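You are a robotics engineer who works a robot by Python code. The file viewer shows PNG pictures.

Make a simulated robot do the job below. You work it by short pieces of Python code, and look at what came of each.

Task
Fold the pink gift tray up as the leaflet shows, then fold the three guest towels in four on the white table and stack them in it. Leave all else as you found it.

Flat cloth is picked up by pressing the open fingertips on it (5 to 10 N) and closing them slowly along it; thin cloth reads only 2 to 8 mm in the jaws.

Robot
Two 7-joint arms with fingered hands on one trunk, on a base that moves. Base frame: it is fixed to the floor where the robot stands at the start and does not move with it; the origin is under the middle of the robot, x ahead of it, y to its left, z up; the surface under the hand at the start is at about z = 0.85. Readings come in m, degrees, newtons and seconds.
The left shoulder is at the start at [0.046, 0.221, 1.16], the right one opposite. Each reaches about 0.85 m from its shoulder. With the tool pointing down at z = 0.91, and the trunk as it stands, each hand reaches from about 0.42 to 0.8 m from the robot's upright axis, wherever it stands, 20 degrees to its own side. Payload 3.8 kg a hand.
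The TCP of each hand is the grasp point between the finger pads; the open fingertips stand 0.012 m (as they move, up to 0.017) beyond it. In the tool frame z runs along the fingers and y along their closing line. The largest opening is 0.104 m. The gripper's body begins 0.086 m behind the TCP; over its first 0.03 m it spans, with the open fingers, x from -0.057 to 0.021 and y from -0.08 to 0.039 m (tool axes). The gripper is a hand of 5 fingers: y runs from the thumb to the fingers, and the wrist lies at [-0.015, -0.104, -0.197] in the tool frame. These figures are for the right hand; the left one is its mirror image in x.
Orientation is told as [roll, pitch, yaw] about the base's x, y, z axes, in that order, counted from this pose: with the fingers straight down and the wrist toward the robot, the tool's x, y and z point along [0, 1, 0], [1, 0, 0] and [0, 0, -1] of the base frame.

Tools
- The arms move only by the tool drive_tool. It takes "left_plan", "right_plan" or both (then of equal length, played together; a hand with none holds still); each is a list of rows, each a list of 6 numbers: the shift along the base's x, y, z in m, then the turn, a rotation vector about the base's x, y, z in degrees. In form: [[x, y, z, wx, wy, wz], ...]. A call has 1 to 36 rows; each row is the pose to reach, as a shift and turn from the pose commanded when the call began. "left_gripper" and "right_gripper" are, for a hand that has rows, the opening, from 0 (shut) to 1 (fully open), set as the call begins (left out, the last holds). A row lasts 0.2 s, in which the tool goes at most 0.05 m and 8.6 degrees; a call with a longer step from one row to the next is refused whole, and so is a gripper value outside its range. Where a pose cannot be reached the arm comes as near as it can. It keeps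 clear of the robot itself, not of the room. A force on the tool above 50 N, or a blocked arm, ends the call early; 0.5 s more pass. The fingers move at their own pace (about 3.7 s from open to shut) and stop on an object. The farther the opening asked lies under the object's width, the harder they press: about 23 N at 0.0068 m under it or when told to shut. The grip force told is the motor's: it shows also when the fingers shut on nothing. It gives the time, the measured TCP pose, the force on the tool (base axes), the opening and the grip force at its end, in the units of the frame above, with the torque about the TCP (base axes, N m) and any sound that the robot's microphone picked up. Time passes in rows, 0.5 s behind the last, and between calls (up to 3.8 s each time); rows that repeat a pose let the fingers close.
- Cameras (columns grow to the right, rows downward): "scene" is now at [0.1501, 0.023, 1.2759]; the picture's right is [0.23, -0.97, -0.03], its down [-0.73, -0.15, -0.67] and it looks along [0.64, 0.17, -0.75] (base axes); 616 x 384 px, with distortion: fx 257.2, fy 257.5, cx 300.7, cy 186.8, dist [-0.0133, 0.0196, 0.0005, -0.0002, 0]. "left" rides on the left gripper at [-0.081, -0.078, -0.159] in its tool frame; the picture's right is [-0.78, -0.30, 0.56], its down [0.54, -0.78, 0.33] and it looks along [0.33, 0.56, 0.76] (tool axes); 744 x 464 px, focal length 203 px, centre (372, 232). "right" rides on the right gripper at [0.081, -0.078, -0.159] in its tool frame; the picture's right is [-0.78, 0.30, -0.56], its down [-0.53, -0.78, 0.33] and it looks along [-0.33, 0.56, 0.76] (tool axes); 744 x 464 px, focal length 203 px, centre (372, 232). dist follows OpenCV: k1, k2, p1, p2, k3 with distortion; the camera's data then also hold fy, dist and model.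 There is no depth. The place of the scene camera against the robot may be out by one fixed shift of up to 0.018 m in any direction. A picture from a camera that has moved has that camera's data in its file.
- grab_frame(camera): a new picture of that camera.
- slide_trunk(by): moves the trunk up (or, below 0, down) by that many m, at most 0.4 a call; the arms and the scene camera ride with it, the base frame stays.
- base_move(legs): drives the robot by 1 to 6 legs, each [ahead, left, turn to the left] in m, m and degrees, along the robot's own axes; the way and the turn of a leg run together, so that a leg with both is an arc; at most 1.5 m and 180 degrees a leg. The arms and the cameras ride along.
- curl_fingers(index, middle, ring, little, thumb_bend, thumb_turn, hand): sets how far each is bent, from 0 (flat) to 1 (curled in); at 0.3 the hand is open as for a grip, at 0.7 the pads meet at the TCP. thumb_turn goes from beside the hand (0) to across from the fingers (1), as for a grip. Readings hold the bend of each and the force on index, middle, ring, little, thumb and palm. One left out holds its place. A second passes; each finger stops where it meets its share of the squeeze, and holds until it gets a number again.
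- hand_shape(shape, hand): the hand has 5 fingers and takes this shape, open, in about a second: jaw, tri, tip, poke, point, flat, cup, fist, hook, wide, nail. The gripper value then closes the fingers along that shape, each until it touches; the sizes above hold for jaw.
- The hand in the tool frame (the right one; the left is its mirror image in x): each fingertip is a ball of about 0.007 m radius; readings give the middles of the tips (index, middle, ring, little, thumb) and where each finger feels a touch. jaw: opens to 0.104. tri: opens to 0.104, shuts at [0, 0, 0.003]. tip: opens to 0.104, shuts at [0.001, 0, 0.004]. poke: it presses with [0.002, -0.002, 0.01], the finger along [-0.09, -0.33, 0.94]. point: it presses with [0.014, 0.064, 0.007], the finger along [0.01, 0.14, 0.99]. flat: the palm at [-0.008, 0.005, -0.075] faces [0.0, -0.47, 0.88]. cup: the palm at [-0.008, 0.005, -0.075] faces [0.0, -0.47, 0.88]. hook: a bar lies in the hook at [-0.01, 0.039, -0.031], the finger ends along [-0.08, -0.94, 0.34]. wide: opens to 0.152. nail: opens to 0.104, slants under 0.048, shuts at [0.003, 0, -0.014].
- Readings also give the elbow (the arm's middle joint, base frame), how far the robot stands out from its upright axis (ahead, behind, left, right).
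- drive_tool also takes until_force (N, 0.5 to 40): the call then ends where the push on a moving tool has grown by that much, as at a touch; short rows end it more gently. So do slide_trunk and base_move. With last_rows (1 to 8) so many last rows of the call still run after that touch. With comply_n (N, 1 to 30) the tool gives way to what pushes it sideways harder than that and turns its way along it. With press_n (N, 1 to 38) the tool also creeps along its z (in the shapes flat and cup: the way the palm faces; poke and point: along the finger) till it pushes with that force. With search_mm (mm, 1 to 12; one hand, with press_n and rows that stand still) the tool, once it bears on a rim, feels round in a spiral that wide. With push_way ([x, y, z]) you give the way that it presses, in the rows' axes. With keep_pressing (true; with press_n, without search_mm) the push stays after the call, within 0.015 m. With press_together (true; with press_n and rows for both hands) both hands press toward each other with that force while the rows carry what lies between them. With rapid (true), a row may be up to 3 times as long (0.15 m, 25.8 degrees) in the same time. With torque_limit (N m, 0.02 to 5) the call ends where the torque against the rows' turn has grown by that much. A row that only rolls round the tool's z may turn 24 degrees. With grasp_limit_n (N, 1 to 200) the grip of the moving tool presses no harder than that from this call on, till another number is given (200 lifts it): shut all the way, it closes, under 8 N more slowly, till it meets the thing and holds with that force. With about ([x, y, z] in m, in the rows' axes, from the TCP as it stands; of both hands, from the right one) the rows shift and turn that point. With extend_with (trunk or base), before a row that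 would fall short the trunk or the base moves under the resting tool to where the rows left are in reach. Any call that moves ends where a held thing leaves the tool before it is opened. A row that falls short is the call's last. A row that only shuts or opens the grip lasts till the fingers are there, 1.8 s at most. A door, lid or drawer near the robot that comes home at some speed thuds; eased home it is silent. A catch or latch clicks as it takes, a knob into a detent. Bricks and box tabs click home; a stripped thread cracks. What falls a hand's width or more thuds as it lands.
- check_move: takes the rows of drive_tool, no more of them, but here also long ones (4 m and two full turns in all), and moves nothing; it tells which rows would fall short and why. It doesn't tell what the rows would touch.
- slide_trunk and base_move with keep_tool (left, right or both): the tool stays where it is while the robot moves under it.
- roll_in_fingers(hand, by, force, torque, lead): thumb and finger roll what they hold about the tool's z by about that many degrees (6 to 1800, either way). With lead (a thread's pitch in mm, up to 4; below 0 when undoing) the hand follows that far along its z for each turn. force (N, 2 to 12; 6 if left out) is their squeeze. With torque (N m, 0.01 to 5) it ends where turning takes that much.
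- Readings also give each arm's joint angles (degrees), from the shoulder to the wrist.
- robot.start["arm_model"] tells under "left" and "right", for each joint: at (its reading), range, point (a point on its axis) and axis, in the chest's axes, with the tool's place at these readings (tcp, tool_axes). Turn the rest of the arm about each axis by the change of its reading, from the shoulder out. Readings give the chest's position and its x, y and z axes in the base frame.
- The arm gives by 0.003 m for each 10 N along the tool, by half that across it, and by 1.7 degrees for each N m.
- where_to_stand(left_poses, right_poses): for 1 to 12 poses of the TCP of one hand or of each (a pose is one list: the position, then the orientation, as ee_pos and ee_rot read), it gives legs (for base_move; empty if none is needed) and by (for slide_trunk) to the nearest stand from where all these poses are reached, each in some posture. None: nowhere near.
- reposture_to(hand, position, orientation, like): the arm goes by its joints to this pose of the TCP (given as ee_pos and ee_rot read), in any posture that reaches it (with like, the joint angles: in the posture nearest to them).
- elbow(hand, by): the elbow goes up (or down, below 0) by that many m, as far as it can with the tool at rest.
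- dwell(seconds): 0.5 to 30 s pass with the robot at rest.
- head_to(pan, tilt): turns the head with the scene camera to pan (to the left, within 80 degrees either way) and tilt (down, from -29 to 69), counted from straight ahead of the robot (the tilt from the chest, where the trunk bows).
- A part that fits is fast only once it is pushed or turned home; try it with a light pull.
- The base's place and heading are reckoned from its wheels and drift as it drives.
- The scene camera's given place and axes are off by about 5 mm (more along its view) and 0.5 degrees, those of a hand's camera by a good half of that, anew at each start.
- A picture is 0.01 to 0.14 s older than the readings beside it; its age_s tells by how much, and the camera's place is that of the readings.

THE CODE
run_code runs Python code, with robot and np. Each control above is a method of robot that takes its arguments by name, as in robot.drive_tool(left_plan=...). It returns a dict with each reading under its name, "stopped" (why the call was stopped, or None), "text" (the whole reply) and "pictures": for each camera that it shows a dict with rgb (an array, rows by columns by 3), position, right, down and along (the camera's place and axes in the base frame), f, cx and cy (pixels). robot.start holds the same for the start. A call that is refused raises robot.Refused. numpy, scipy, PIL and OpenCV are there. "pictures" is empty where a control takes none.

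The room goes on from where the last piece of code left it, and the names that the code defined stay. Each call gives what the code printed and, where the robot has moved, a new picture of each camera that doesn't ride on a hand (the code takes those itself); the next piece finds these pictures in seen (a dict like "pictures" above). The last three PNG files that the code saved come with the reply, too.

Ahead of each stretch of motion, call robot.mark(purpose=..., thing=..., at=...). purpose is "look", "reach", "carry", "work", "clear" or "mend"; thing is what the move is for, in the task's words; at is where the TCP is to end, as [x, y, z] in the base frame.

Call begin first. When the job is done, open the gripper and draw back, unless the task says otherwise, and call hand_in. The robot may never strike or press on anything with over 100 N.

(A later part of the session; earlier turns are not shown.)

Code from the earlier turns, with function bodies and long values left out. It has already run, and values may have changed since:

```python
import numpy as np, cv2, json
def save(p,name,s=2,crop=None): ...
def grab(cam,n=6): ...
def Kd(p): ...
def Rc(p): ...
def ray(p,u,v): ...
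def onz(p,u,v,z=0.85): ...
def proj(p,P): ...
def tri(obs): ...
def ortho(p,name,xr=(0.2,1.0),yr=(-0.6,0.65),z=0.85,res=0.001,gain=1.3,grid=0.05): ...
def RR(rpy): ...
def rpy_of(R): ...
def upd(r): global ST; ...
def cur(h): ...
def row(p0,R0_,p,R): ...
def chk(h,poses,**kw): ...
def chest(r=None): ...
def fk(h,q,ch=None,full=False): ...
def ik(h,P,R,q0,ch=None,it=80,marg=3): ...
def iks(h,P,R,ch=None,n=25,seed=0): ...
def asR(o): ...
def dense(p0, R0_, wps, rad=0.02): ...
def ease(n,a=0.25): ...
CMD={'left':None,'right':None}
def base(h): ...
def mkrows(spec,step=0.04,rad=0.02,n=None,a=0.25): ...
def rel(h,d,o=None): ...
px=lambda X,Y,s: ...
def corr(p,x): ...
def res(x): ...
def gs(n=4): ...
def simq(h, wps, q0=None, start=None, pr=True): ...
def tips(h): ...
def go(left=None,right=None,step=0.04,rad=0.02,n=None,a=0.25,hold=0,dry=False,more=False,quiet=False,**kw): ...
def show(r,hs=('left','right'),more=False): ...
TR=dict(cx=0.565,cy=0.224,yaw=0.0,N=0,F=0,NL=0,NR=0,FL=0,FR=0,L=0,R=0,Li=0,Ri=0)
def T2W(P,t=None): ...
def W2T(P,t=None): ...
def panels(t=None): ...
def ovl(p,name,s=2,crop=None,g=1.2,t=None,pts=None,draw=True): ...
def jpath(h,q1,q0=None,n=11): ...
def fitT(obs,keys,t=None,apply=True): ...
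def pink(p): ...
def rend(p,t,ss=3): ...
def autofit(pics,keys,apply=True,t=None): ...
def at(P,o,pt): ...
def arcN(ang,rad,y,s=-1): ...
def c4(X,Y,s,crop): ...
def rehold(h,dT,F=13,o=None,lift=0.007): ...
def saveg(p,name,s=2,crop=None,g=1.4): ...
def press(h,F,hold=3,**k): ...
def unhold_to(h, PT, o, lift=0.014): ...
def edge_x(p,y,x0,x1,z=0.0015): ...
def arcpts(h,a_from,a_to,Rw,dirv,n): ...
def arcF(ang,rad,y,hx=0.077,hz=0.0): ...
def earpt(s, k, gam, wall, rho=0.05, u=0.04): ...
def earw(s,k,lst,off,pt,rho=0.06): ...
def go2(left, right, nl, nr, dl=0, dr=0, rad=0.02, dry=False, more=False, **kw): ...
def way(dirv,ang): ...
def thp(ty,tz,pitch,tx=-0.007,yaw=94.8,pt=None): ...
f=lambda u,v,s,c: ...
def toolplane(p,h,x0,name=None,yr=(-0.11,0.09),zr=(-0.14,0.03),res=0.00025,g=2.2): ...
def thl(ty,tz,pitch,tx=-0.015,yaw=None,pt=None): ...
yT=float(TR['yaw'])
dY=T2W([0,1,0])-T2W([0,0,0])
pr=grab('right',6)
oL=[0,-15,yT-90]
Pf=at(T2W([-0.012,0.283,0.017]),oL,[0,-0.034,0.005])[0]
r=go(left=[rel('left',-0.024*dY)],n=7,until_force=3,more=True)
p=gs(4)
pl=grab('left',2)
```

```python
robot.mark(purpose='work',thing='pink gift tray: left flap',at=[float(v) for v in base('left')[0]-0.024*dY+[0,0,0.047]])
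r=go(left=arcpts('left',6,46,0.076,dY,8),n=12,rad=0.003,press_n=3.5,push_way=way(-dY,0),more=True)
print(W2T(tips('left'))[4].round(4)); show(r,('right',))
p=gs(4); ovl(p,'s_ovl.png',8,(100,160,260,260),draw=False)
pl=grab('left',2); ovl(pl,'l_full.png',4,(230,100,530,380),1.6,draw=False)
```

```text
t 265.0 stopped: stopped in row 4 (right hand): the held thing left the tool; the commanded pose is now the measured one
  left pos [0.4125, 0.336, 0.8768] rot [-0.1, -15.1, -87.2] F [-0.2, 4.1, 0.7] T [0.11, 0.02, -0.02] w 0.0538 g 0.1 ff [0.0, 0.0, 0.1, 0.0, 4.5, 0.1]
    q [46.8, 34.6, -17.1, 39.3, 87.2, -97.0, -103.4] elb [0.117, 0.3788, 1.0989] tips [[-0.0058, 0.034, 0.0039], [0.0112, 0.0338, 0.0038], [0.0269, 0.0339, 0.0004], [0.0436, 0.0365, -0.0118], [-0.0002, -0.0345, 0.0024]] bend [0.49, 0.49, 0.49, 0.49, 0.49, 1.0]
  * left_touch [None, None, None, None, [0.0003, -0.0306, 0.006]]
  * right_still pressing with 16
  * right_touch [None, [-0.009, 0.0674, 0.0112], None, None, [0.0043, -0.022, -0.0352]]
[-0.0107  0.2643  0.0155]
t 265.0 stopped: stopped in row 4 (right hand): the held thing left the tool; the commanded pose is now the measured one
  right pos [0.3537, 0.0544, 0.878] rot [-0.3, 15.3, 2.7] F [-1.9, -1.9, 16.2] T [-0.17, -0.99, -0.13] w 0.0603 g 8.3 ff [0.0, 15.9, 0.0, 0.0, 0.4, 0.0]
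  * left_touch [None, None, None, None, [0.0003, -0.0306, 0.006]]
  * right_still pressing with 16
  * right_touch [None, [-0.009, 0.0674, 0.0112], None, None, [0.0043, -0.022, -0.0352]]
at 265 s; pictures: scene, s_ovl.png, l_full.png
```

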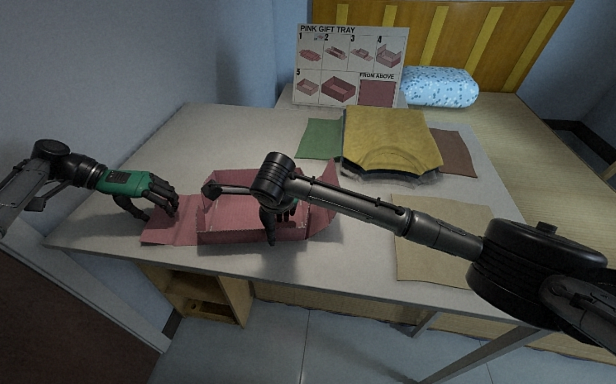

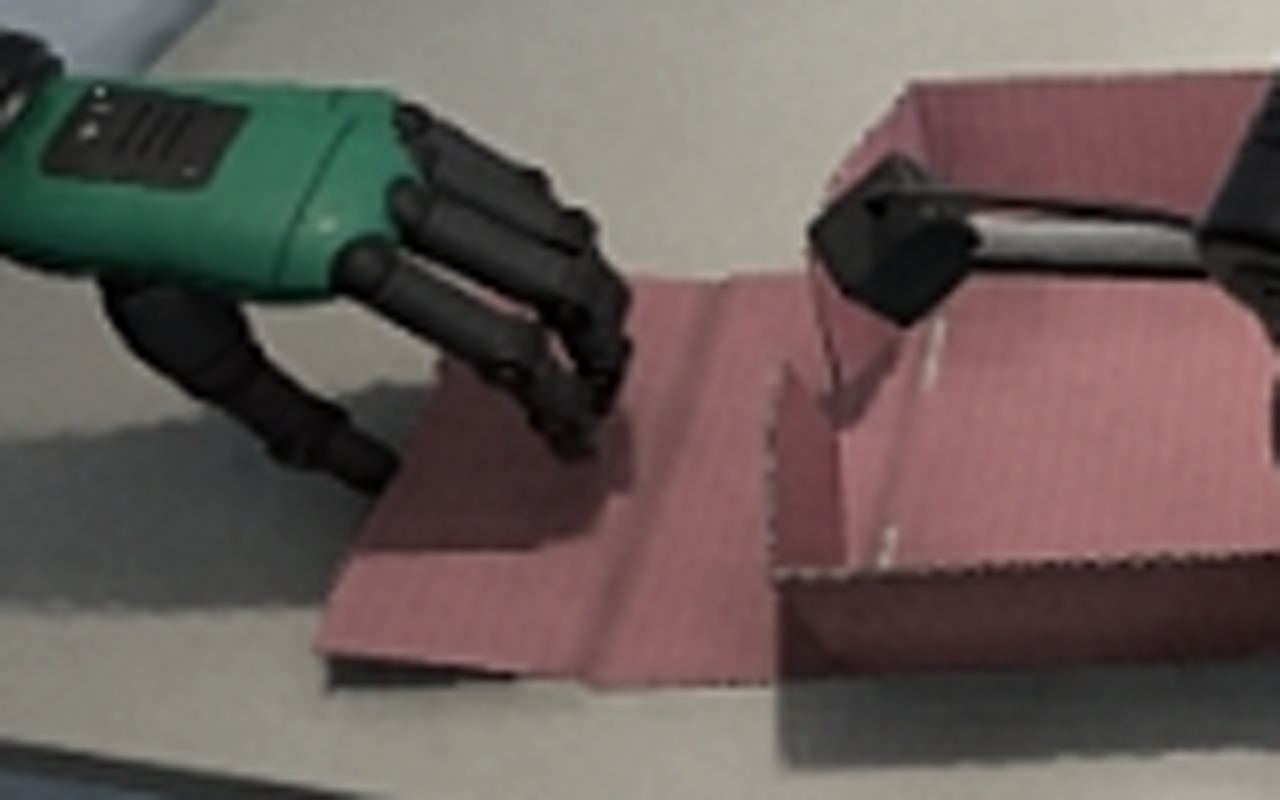

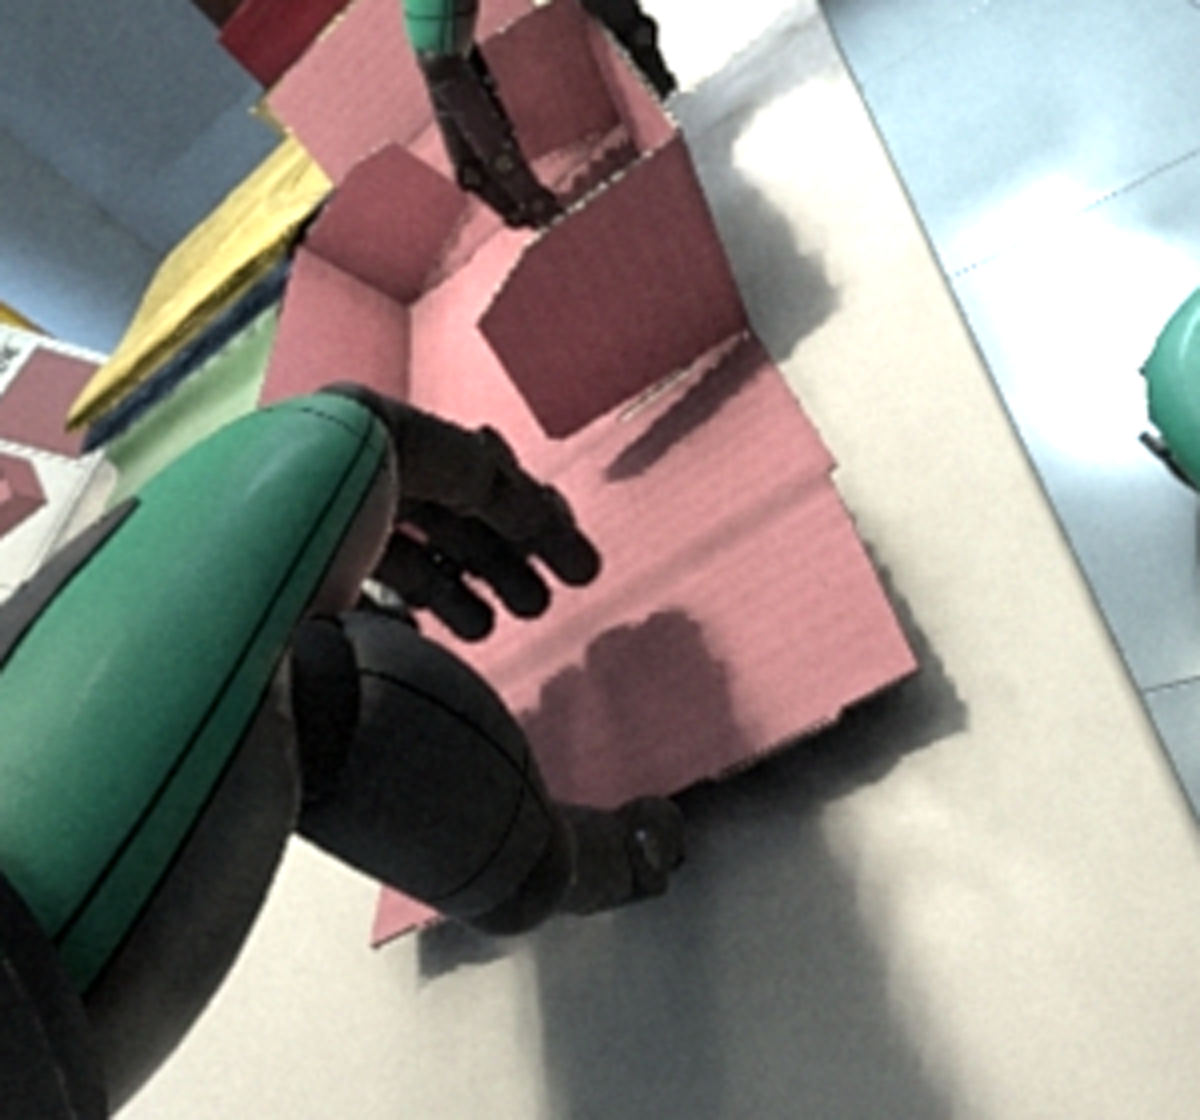

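```python
robot.mark(purpose='work',thing='pink gift tray: left flap',at=[float(v) for v in base('left')[0]-0.023*dY+[0,0,0.039]])
r=upd(robot.curl_fingers(thumb_bend=0.52,hand='right')); show(r)
CMD['right']=None
r=press('right',16,hold=1)
if not r['stopped']:
    r=go(left=arcpts('left',12,46,0.076,dY,8),n=11,rad=0.003,press_n=3.5,push_way=way(-dY,0),more=True)
print(W2T(tips('left'))[4].round(4)); show(r,('right',))
p=gs(4); ovl(p,'s_ovl.png',8,(100,160,260,260),draw=False)
pl=grab('left',2); ovl(pl,'l_full.png',4,(230,100,530,380),1.6,draw=False)
```

```text
t 265.9 stopped: 
  left pos [0.4128, 0.3362, 0.8765] rot [-0.1, -15.1, -87.2] F [-0.3, 3.6, 0.3] T [0.09, 0.04, -0.02] w 0.053 g 0.1 ff [0.1, 0.0, 0.0, 0.0, 4.2, 0.0]
  right pos [0.3544, 0.0546, 0.8776] rot [-0.2, 15.5, 2.8] F [-0.2, -0.8, 15.0] T [-0.11, -0.9, -0.03] w 0.077 g 7.4 ff [0.0, 14.8, 0.0, 0.0, 0.0, 0.2]
  * left_mean force [-0.25, 3.81, 0.54]
  * left_touch [None, None, None, None, [0.0, -0.029, 0.0057]]
  * right_mean force [-0.4, -0.91, 15.18]
  * right_touch [None, [-0.0083, 0.0669, 0.0092], None, None, None]
t 266.6 stopped: 
  right pos [0.3544, 0.0546, 0.8776] rot [-0.2, 15.5, 2.8] F [0.0, -0.5, 14.9] T [-0.14, -0.88, -0.04] w 0.0777 g 7.1 ff [0.1, 14.6, 0.1, 0.0, 0.0, 0.0]
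  * left_mean force [-0.23, 3.63, 0.4]
  * left_touch [None, None, None, None, [0.0, -0.029, 0.0056]]
  * right_mean force [-0.12, -0.62, 14.91]
  * right_still pressing with 16
  * right_touch [None, [-0.0087, 0.0674, 0.01], None, None, None]
t 269.3 stopped: 
  left pos [0.414, 0.3219, 0.9154] rot [-0.1, -15.2, -87.1] F [-0.4, 0.8, -0.3] T [0.01, 0.02, -0.01] w 0.0528 g 0.0 ff [0.1, 0.0, 0.1, 0.1, 1.3, 0.0]
    q [44.0, 36.4, -15.0, 50.6, 88.9, -98.3, -94.7] elb [0.1061, 0.388, 1.0941] tips [[-0.0058, 0.034, 0.0039], [0.0112, 0.0338, 0.0038], [0.0269, 0.0339, 0.0004], [0.0436, 0.0365, -0.0118], [-0.0002, -0.0344, 0.0036]] bend [0.49, 0.49, 0.49, 0.49, 0.5, 1.0]
  * left_touch [None, None, None, None, [-0.0009, -0.0288, 0.0055]]
  * right_still pressing with 16
  * right_touch [None, [-0.0101, 0.0665, 0.0093], None, None, None]
[-0.01    0.2497  0.0529]
t 269.3 stopped: 
  right pos [0.3545, 0.0542, 0.8775] rot [-0.1, 15.3, 2.9] F [-0.4, -0.2, 16.0] T [-0.11, -0.98, -0.01] w 0.0777 g 7.7 ff [0.0, 15.7, 0.1, 0.0, 0.1, 0.0]
  * left_touch [None, None, None, None, [-0.0009, -0.0288, 0.0055]]
  * right_still pressing with 16
  * right_touch [None, [-0.0101, 0.0665, 0.0093], None, None, None]
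at 270 s; pictures: scene, s_ovl.png, l_full.png
```

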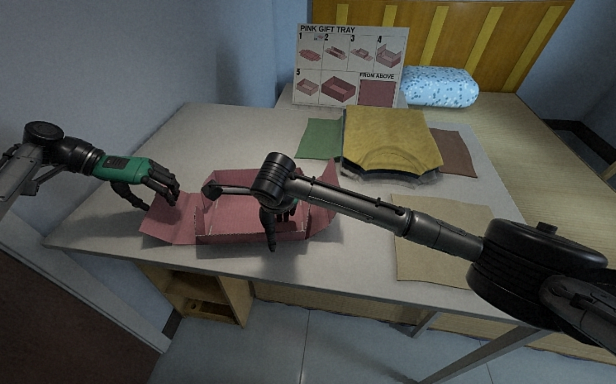

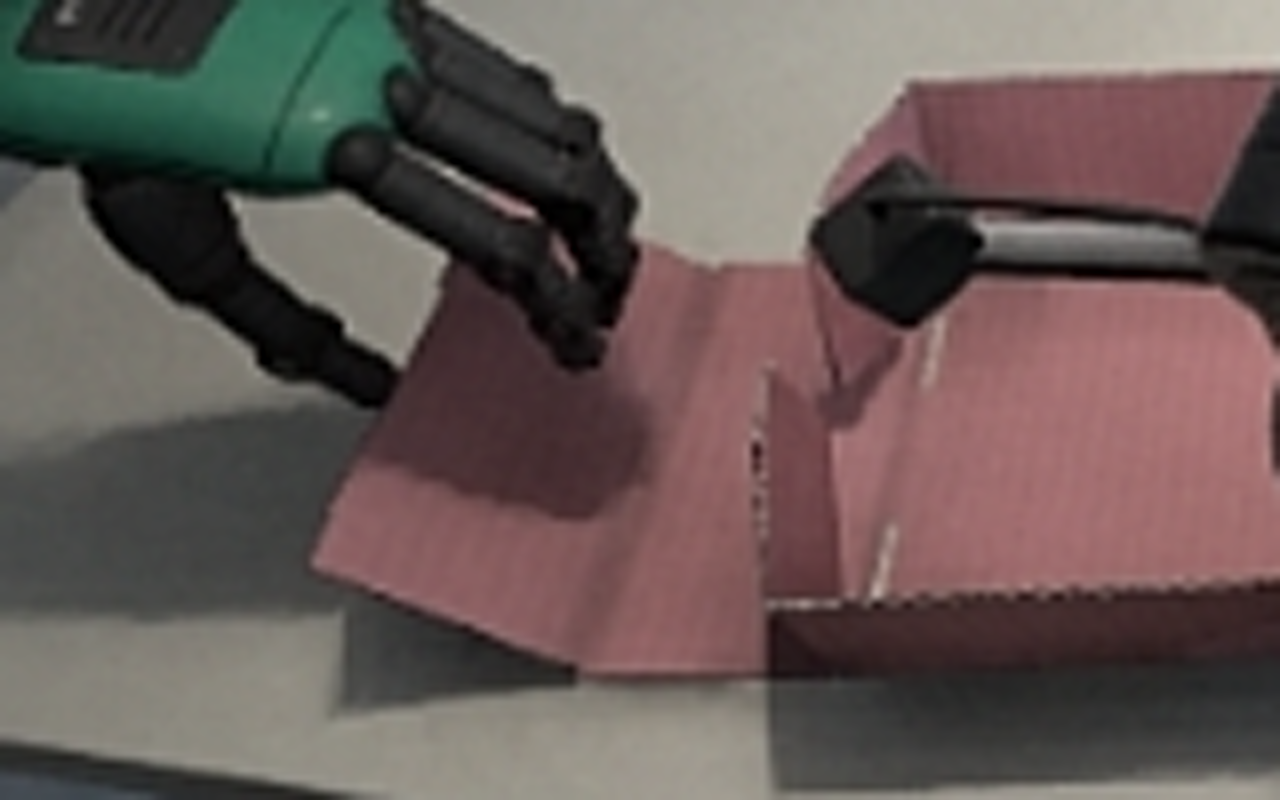

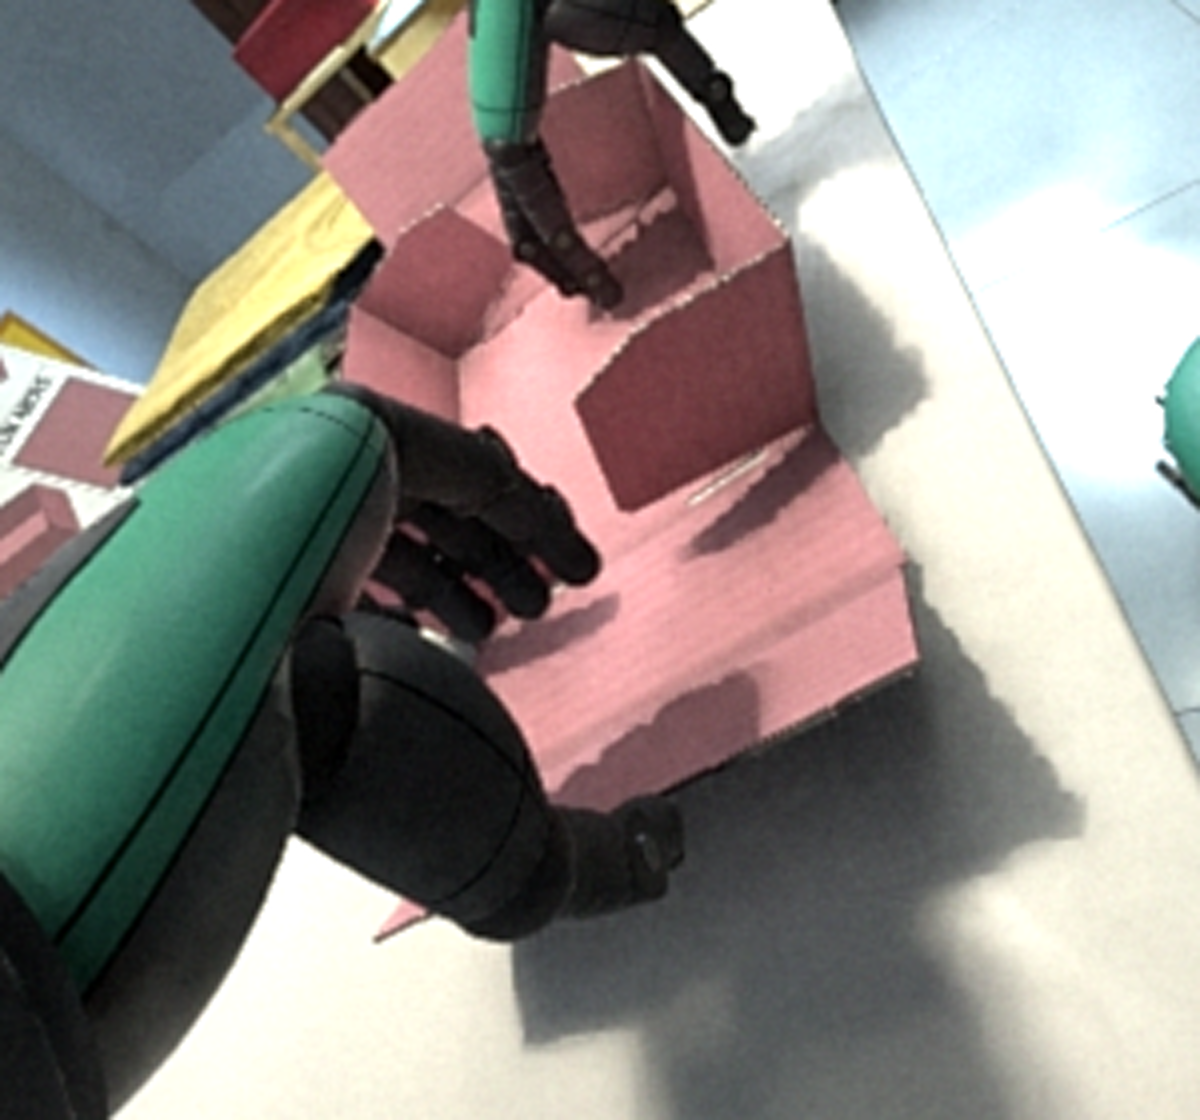

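```python
THj=np.array([0,-0.0345,0.0035])
def thj(ty,tz,pitch,tx=-0.010): return at(T2W([tx,ty,tz]),[0,pitch,yT-90],THj)
W=[thj(0.242,0.060,-17),thj(0.232,0.066,-20),thj(0.214,0.064,-28),thj(0.197,0.062,-35)]
for a,R_,pt in [(48,0.101,-39),(60,0.10,-42),(72,0.10,-45),(84,0.10,-47),(95,0.10,-49)]:
    W.append(thj(0.1145+R_*np.cos(np.radians(a)),R_*np.sin(np.radians(a)),pt))
q=simq('left',W)
x=go(left=W,step=0.014,rad=0.008,dry=True)
assert 'every row is in reach' in x['text']
robot.mark(purpose='work',thing='pink gift tray: left end wall',at=[float(v) for v in W[-1][0]])
r=go(left=W,step=0.014,rad=0.008,more=True)
print(W2T(tips('left')).round(4)); show(r,('right',))
p=gs(4); ovl(p,'s_ovl.png',6,(100,120,310,270),draw=False)
pl=grab('left',2); ovl(pl,'l_full.png',4,(230,100,530,380),1.6,draw=False)
pr=grab('right',2); ovl(pr,'r_full.png',3,(50,0,480,300),1.4,draw=False)
```

```text
[0.414 0.314 0.923] [ -0. -17. -87.] q [ 44.  36. -14.  52.  90. -99. -94.] elb [0.1  0.39 1.09] err 0.0
[0.415 0.305 0.931] [  0. -20. -87.] q [ 43.  35. -13.  52.  92. -99. -93.] elb [0.1  0.38 1.09] err 0.0
[0.415 0.29  0.933] [  0. -28. -87.] q [  44.   33.  -11.   47.   96. -101.  -96.] elb [0.11 0.38 1.09] err 0.0
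[0.416 0.275 0.935] [  0. -35. -87.] q [  44.   31.   -9.   42.   99. -102.  -98.] elb [0.11 0.37 1.09] err 0.0
[0.417 0.262 0.949] [  0. -39. -87.] q [  43.   30.   -7.   44.  102. -102.  -96.] elb [0.11 0.36 1.08] err 0.0
[0.418 0.246 0.962] [ -0. -42. -87.] q [  42.   29.   -6.   47.  104. -102.  -94.] elb [0.11 0.36 1.07] err 0.0
[0.419 0.228 0.972] [  0. -45. -87.] q [  40.   27.   -5.   50.  106. -101.  -92.] elb [0.11 0.35 1.07] err 0.0
[0.42  0.209 0.977] [ -0. -47. -87.] q [ 39.  25.  -4.  52. 107. -99. -91.] elb [0.11 0.34 1.06] err 0.0
[0.42  0.19  0.978] [  0. -49. -87.] q [ 38.  24.  -4.  53. 107. -98. -90.] elb [0.1  0.34 1.05] err 0.0
19 rows; every row is in reach
left fingertips at the last pose, as now bent (base frame): [[0.416, 0.164, 1.001], [0.433, 0.165, 1.001], [0.449, 0.169, 1.003], [0.465, 0.177, 1.014], [0.42, 0.21, 0.949]]
t 274.5 stopped: 
  left pos [0.4208, 0.1896, 0.9784] rot [0.2, -49.2, -87.5] F [-0.3, 0.1, 0.9] T [0.02, 0.03, -0.01] w 0.0538 g 0.0 ff [0.0, 0.0, 0.0, 0.1, 1.2, 0.1]
    q [38.5, 22.9, -2.7, 52.9, 106.1, -98.8, -90.3] elb [0.1069, 0.3329, 1.054] tips [[-0.0058, 0.034, 0.0039], [0.0112, 0.0338, 0.0038], [0.0269, 0.0339, 0.0004], [0.0436, 0.0365, -0.0118], [-0.0004, -0.035, 0.0032]] bend [0.49, 0.49, 0.49, 0.49, 0.49, 1.0]
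  * left_touch [None, None, None, None, [-0.0038, -0.0392, 0.0114]]
  * right_still pressing with 16
  * right_touch [None, [-0.0099, 0.0672, 0.0102], None, None, None]
[[-0.0157  0.0598  0.1516]
 [ 0.0013  0.06    0.1515]
 [ 0.017   0.0624  0.1539]
 [ 0.0337  0.0699  0.1638]
 [-0.01    0.1054  0.0998]]
t 274.5 stopped: 
  right pos [0.3545, 0.0541, 0.8775] rot [-0.1, 15.3, 2.9] F [-0.2, 0.0, 16.0] T [-0.12, -0.98, -0.01] w 0.0777 g 7.7 ff [0.0, 15.7, 0.0, 0.1, 0.0, 0.1]
  * left_touch [None, None, None, None, [-0.0038, -0.0392, 0.0114]]
  * right_still pressing with 16
  * right_touch [None, [-0.0099, 0.0672, 0.0102], None, None, None]
at 275 s; pictures: scene, s_ovl.png, l_full.png, r_full.png
```

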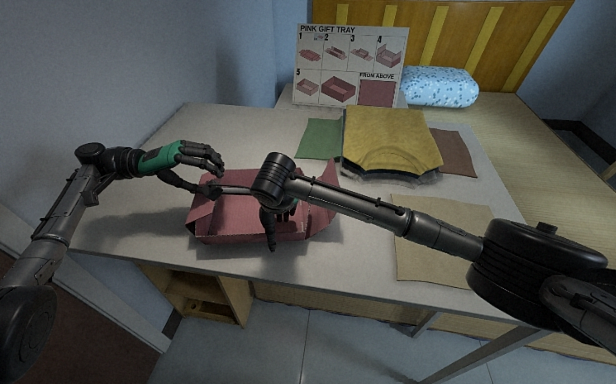

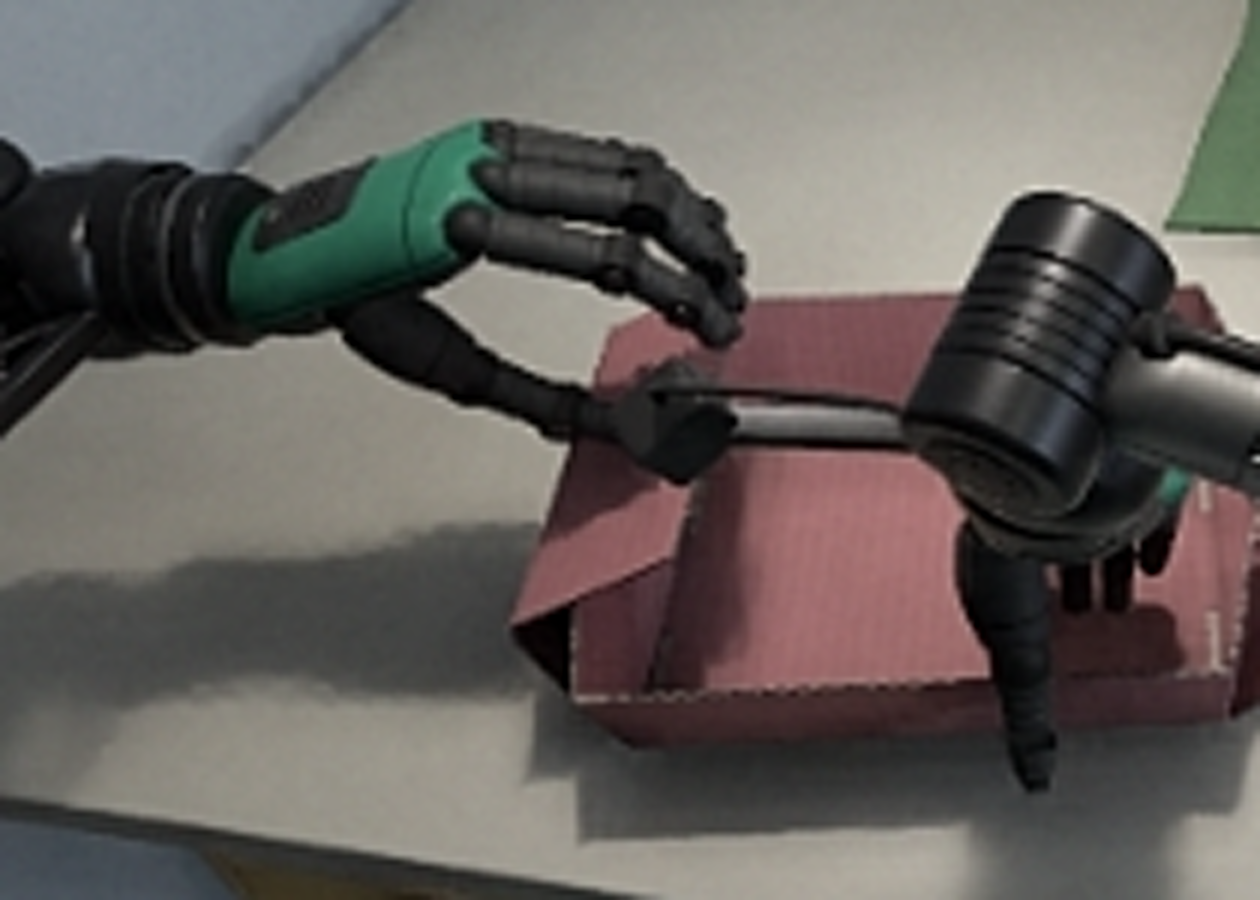

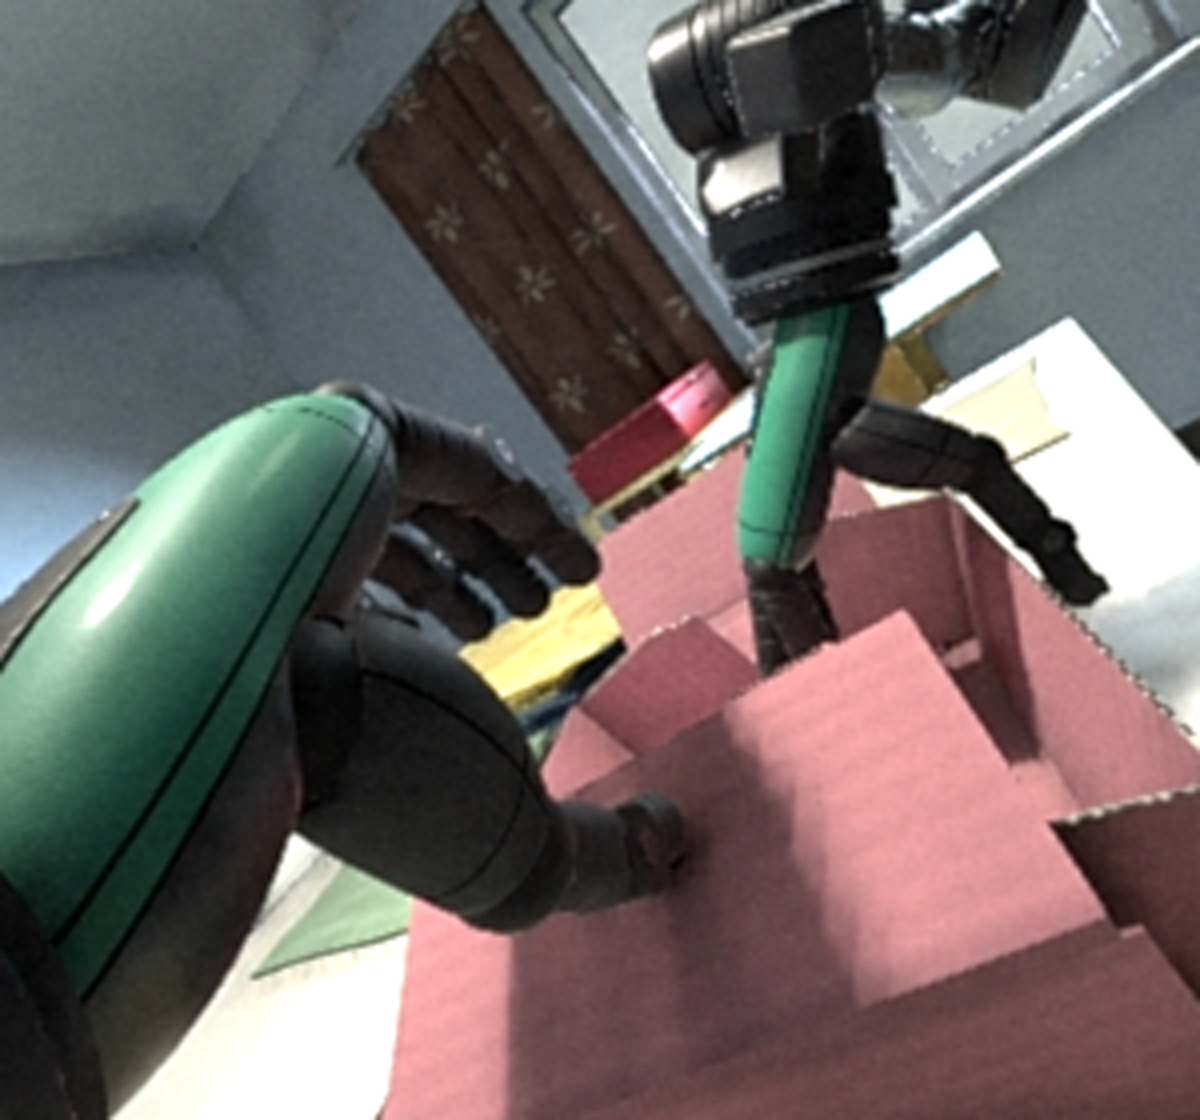

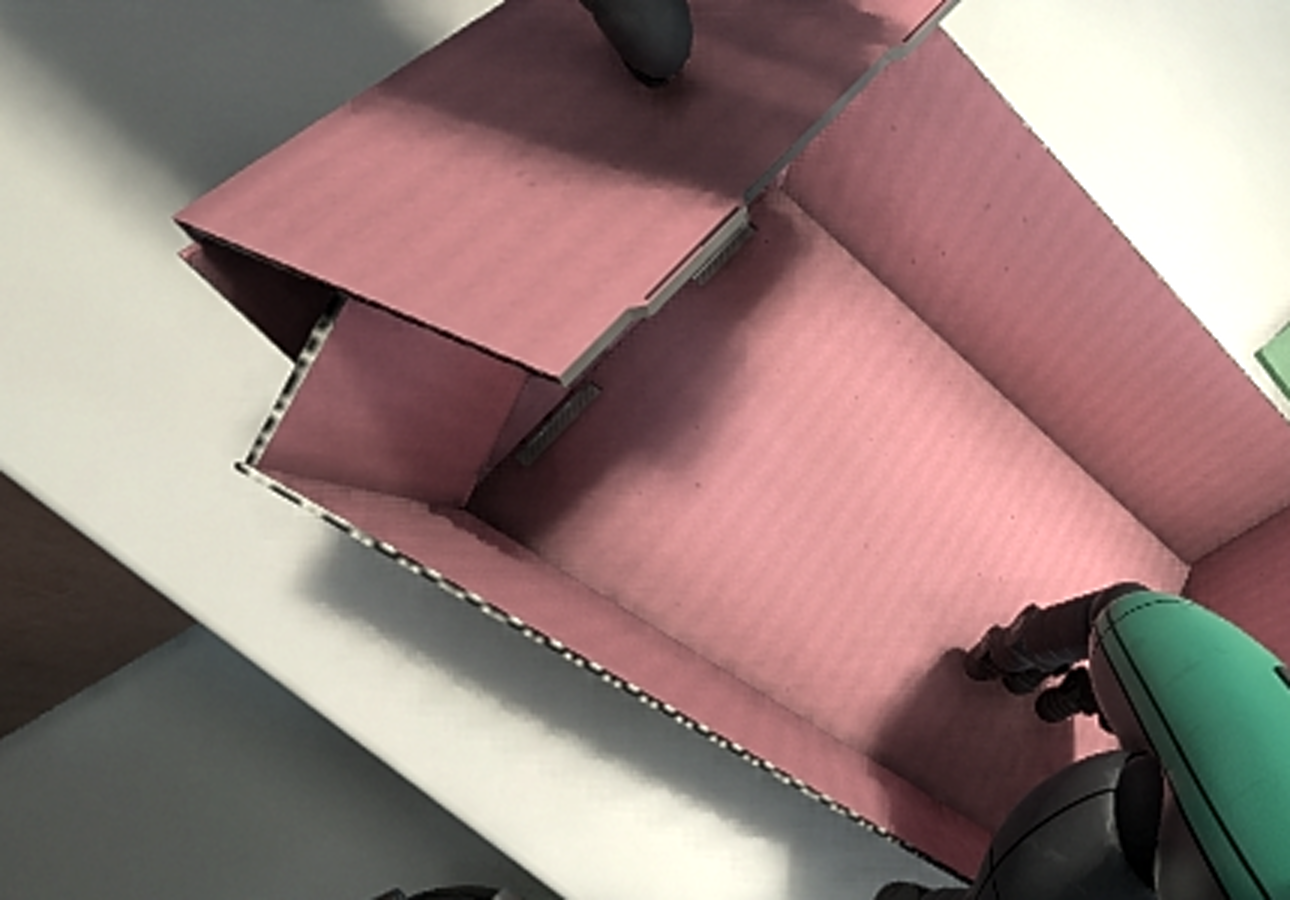

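```python
cs6=(100,120); cr=(50,0); cl=(230,100)
obs=[(p,f(511,628,6,cs6),'L',2),(p,f(674,555,6,cs6),'Li',2),(p,f(576,701,6,cs6),'N',1),(p,f(635,749,6,cs6),'base',3),(p,f(1230,716,6,cs6),'base',2),(p,f(1232,673,6,cs6),'N',2),(p,f(1199,286,6,cs6),'F',2)]
TR['L']=70;TR['Li']=80
t_s=fitT(obs,['cx','cy','yaw','N','L','Li'])
obs=[(pr,f(180,254,3,cr),'L',2),(pr,f(176,217,3,cr),'Li',3),(pr,f(562,380,3,cr),'Li',2),(pr,f(240,466,3,cr),'N',1),(pr,f(470,509,3,cr),'base',3),(pr,f(780,186,3,cr),'base',0),(pr,f(1187,568,3,cr),'base',1)]
t_r=fitT(obs,['cx','cy','yaw','N','L','Li'],apply=False)
obs=[(pl,f(905,609,4,cl),'Li',2),(pl,f(1140,927,4,cl),'L',2),(pl,f(1116,930,4,cl),'Li',3),(pl,f(949,493,4,cl),'N',2),(pl,f(574,705,4,cl),'F',2)]
t_l=fitT(obs,['cx','cy','L','Li'],apply=False)
for t in (TR,t_r,t_l): print(W2T(panels(t)['Li']).round(4)[2:].tolist(),W2T(panels(t)['L']).round(4)[2].tolist())
ovl(pr,'r_full.png',3,(50,0,480,300),1.4,t=t_r); ovl(pl,'l_full.png',3,(230,100,630,460),1.6,t=t_l)
```

```text
{'cx': np.float64(0.4369), 'cy': np.float64(0.1046), 'yaw': np.float64(3.2327), 'N': np.float64(67.4261), 'L': np.float64(69.0174), 'Li': np.float64(84.5692)} res [ 0.1  1.6  0.2 -0.3 -1.4  0.1  0.1 -1.1 -0.2 -0.1  0.4 -0.2  0.9 -0.6]
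{'cx': np.float64(0.4368), 'cy': np.float64(0.1007), 'yaw': np.float64(3.0911), 'N': np.float64(71.1245), 'L': np.float64(69.6199), 'Li': np.float64(80.632)} res [-2.3 -0.8  1.2  0.5  1.4 -1.1 -0.  -0.  -2.4  3.   1.5 -1.7  4.6  0.4]
{'cx': np.float64(0.4325), 'cy': np.float64(0.1044), 'L': np.float64(64.7119), 'Li': np.float64(90.7594)} res [ 1.5 -1.5  3.   5.4 -4.  -5.  -1.8 -2.7 -1.9 -0.9]
[[-0.078, 0.0743, 0.1068], [-0.078, 0.1379, 0.0752]] [-0.081, 0.1405, 0.0687]
[[-0.0781, 0.072, 0.1108], [-0.078, 0.1337, 0.0755]] [-0.081, 0.1361, 0.069]
[[-0.0824, 0.0785, 0.1026], [-0.0824, 0.1431, 0.0731]] [-0.0854, 0.1455, 0.0666]
at 275 s; pictures: r_full.png, l_full.png
```

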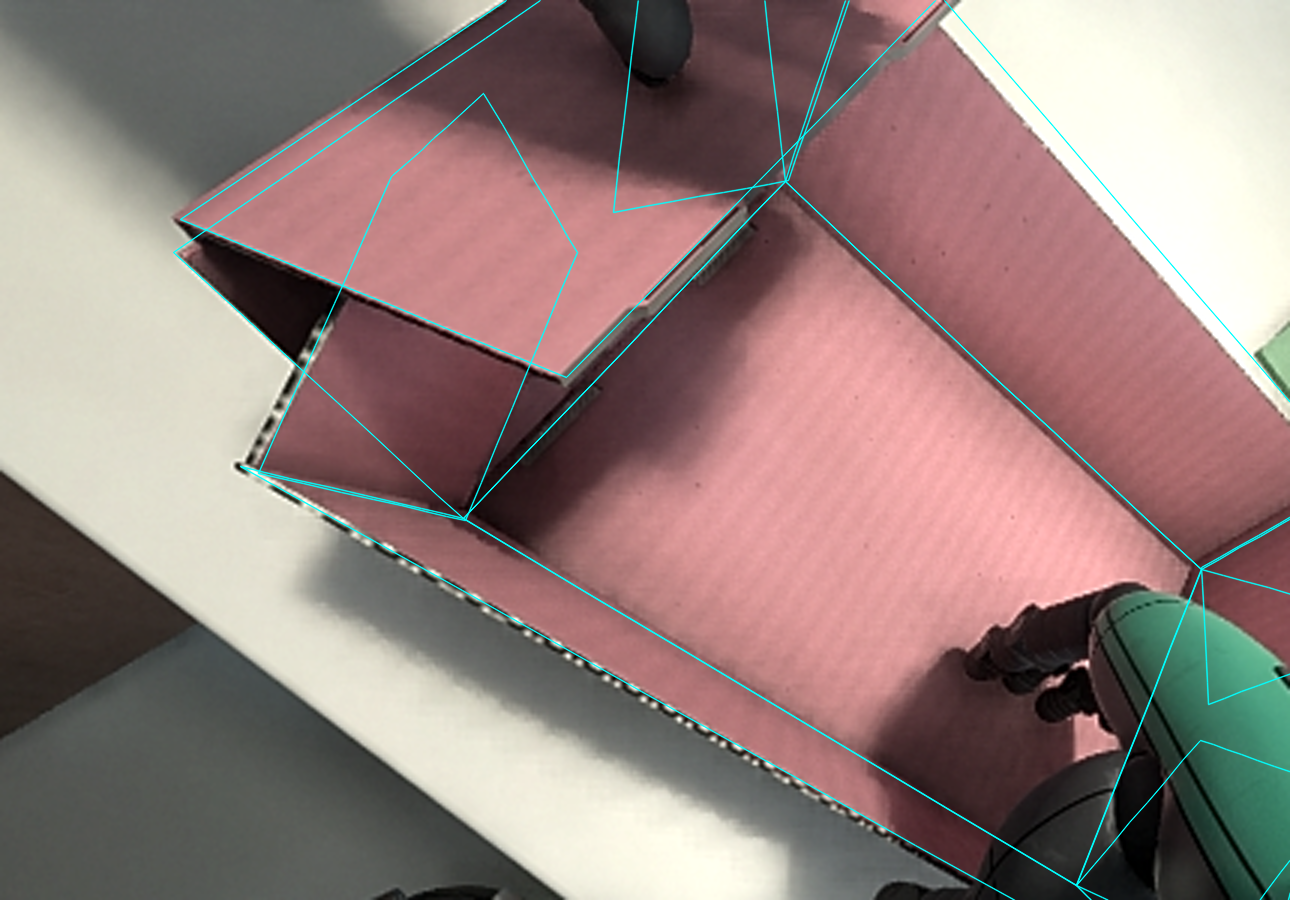

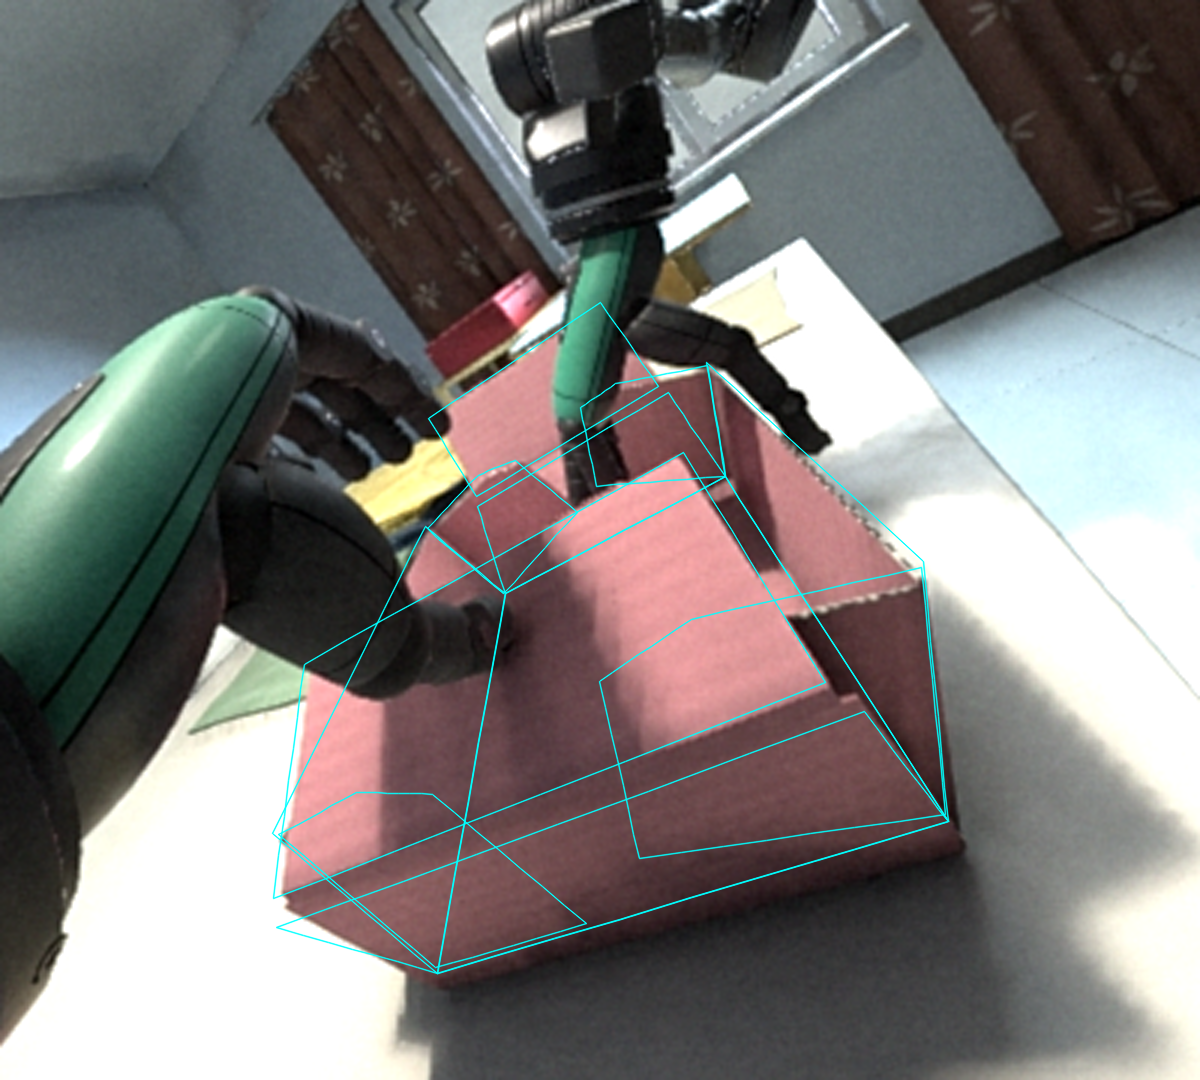

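```python
yT=float(TR['yaw']); dX=T2W([1,0,0])-T2W([0,0,0]); dY=T2W([0,1,0])-T2W([0,0,0])
TH4=np.array([0,-0.0285,0.004])
def th4(ty,tz,pitch,tx=-0.008): return at(T2W([tx,ty,tz]),[0,pitch,yT-90],TH4)
W=[th4(0.122,0.092,-43),th4(0.139,0.079,-38),th4(0.142,0.065,-33),th4(0.126,0.060,-25),th4(0.125,0.052,-11)]
q=simq('left',W)
x=go(left=W,step=0.012,rad=0.006,dry=True)
assert 'every row is in reach' in x['text']
robot.mark(purpose='work',thing='pink gift tray: left inner wall',at=[float(v) for v in W[-1][0]])
r=go(left=W,step=0.012,rad=0.006,more=True,left_gripper=0.40)
print(W2T(tips('left')).round(4)); show(r,('right',))
p=gs(4); ovl(p,'s_ovl.png',6,(100,120,310,270),draw=False)
pl=grab('left',2); ovl(pl,'l_full.png',4,(230,100,530,380),1.6,draw=False)
pr=grab('right',2); ovl(pr,'r_full.png',3,(50,0,480,300),1.4,draw=False)
```

```text
[0.423 0.208 0.964] [  0. -43. -87.] q [ 40.  25.  -5.  52. 103. -98. -91.] elb [0.11 0.34 1.06] err 0.0
[0.422 0.223 0.95 ] [  0. -38. -87.] q [ 40.  27.  -6.  52. 100. -98. -92.] elb [0.11 0.35 1.07] err 0.0
[0.422 0.224 0.934] [  0. -33. -87.] q [ 40.  27.  -8.  53.  97. -96. -92.] elb [0.1  0.35 1.06] err 0.0
[0.423 0.206 0.926] [ -0. -25. -87.] q [ 38.  27. -12.  61.  91. -92. -86.] elb [0.1  0.35 1.06] err 0.0
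[0.423 0.202 0.911] [ -0. -11. -87.] q [ 39.  29. -19.  67.  82. -90. -79.] elb [0.1  0.35 1.06] err 0.0
22 rows; every row is in reach
left fingertips at the last pose, as now bent (base frame): [[0.42, 0.167, 0.914], [0.437, 0.168, 0.914], [0.453, 0.169, 0.918], [0.469, 0.169, 0.93], [0.422, 0.235, 0.902]]
t 279.4 stopped: 
  left pos [0.4239, 0.2009, 0.911] rot [0.0, -10.9, -86.8] F [0.3, -0.3, 0.5] T [0.03, 0.04, -0.01] w 0.0416 g 0.1 ff [0.0, 0.1, 0.0, 0.0, 0.9, 0.0]
    q [39.7, 29.3, -20.1, 67.6, 82.6, -89.0, -78.5] elb [0.104, 0.355, 1.0641] tips [[-0.0061, 0.0271, 0.0043], [0.0115, 0.028, 0.0042], [0.0271, 0.028, 0.0], [0.043, 0.0298, -0.0115], [-0.0004, -0.0286, 0.0027]] bend [0.54, 0.54, 0.54, 0.54, 0.54, 1.0]
  * left_touch [None, None, None, None, [-0.0045, -0.0325, 0.0119]]
  * right_still pressing with 16
  * right_touch [None, [-0.0092, 0.0667, 0.0102], None, None, None]
[[-0.0137  0.0694  0.0619]
 [ 0.0039  0.0686  0.0622]
 [ 0.0195  0.0694  0.0663]
 [ 0.0354  0.0697  0.0779]
 [-0.0079  0.1244  0.0529]]
t 279.4 stopped: 
  right pos [0.3545, 0.0544, 0.8772] rot [-0.2, 15.3, 2.8] F [-0.1, -0.6, 16.6] T [-0.11, -1.01, -0.03] w 0.078 g 8.1 ff [0.0, 16.1, 0.0, 0.0, 0.0, 0.1]
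  * left_touch [None, None, None, None, [-0.0045, -0.0325, 0.0119]]
  * right_still pressing with 16
  * right_touch [None, [-0.0092, 0.0667, 0.0102], None, None, None]
at 279 s; pictures: scene, s_ovl.png, l_full.png, r_full.png
```

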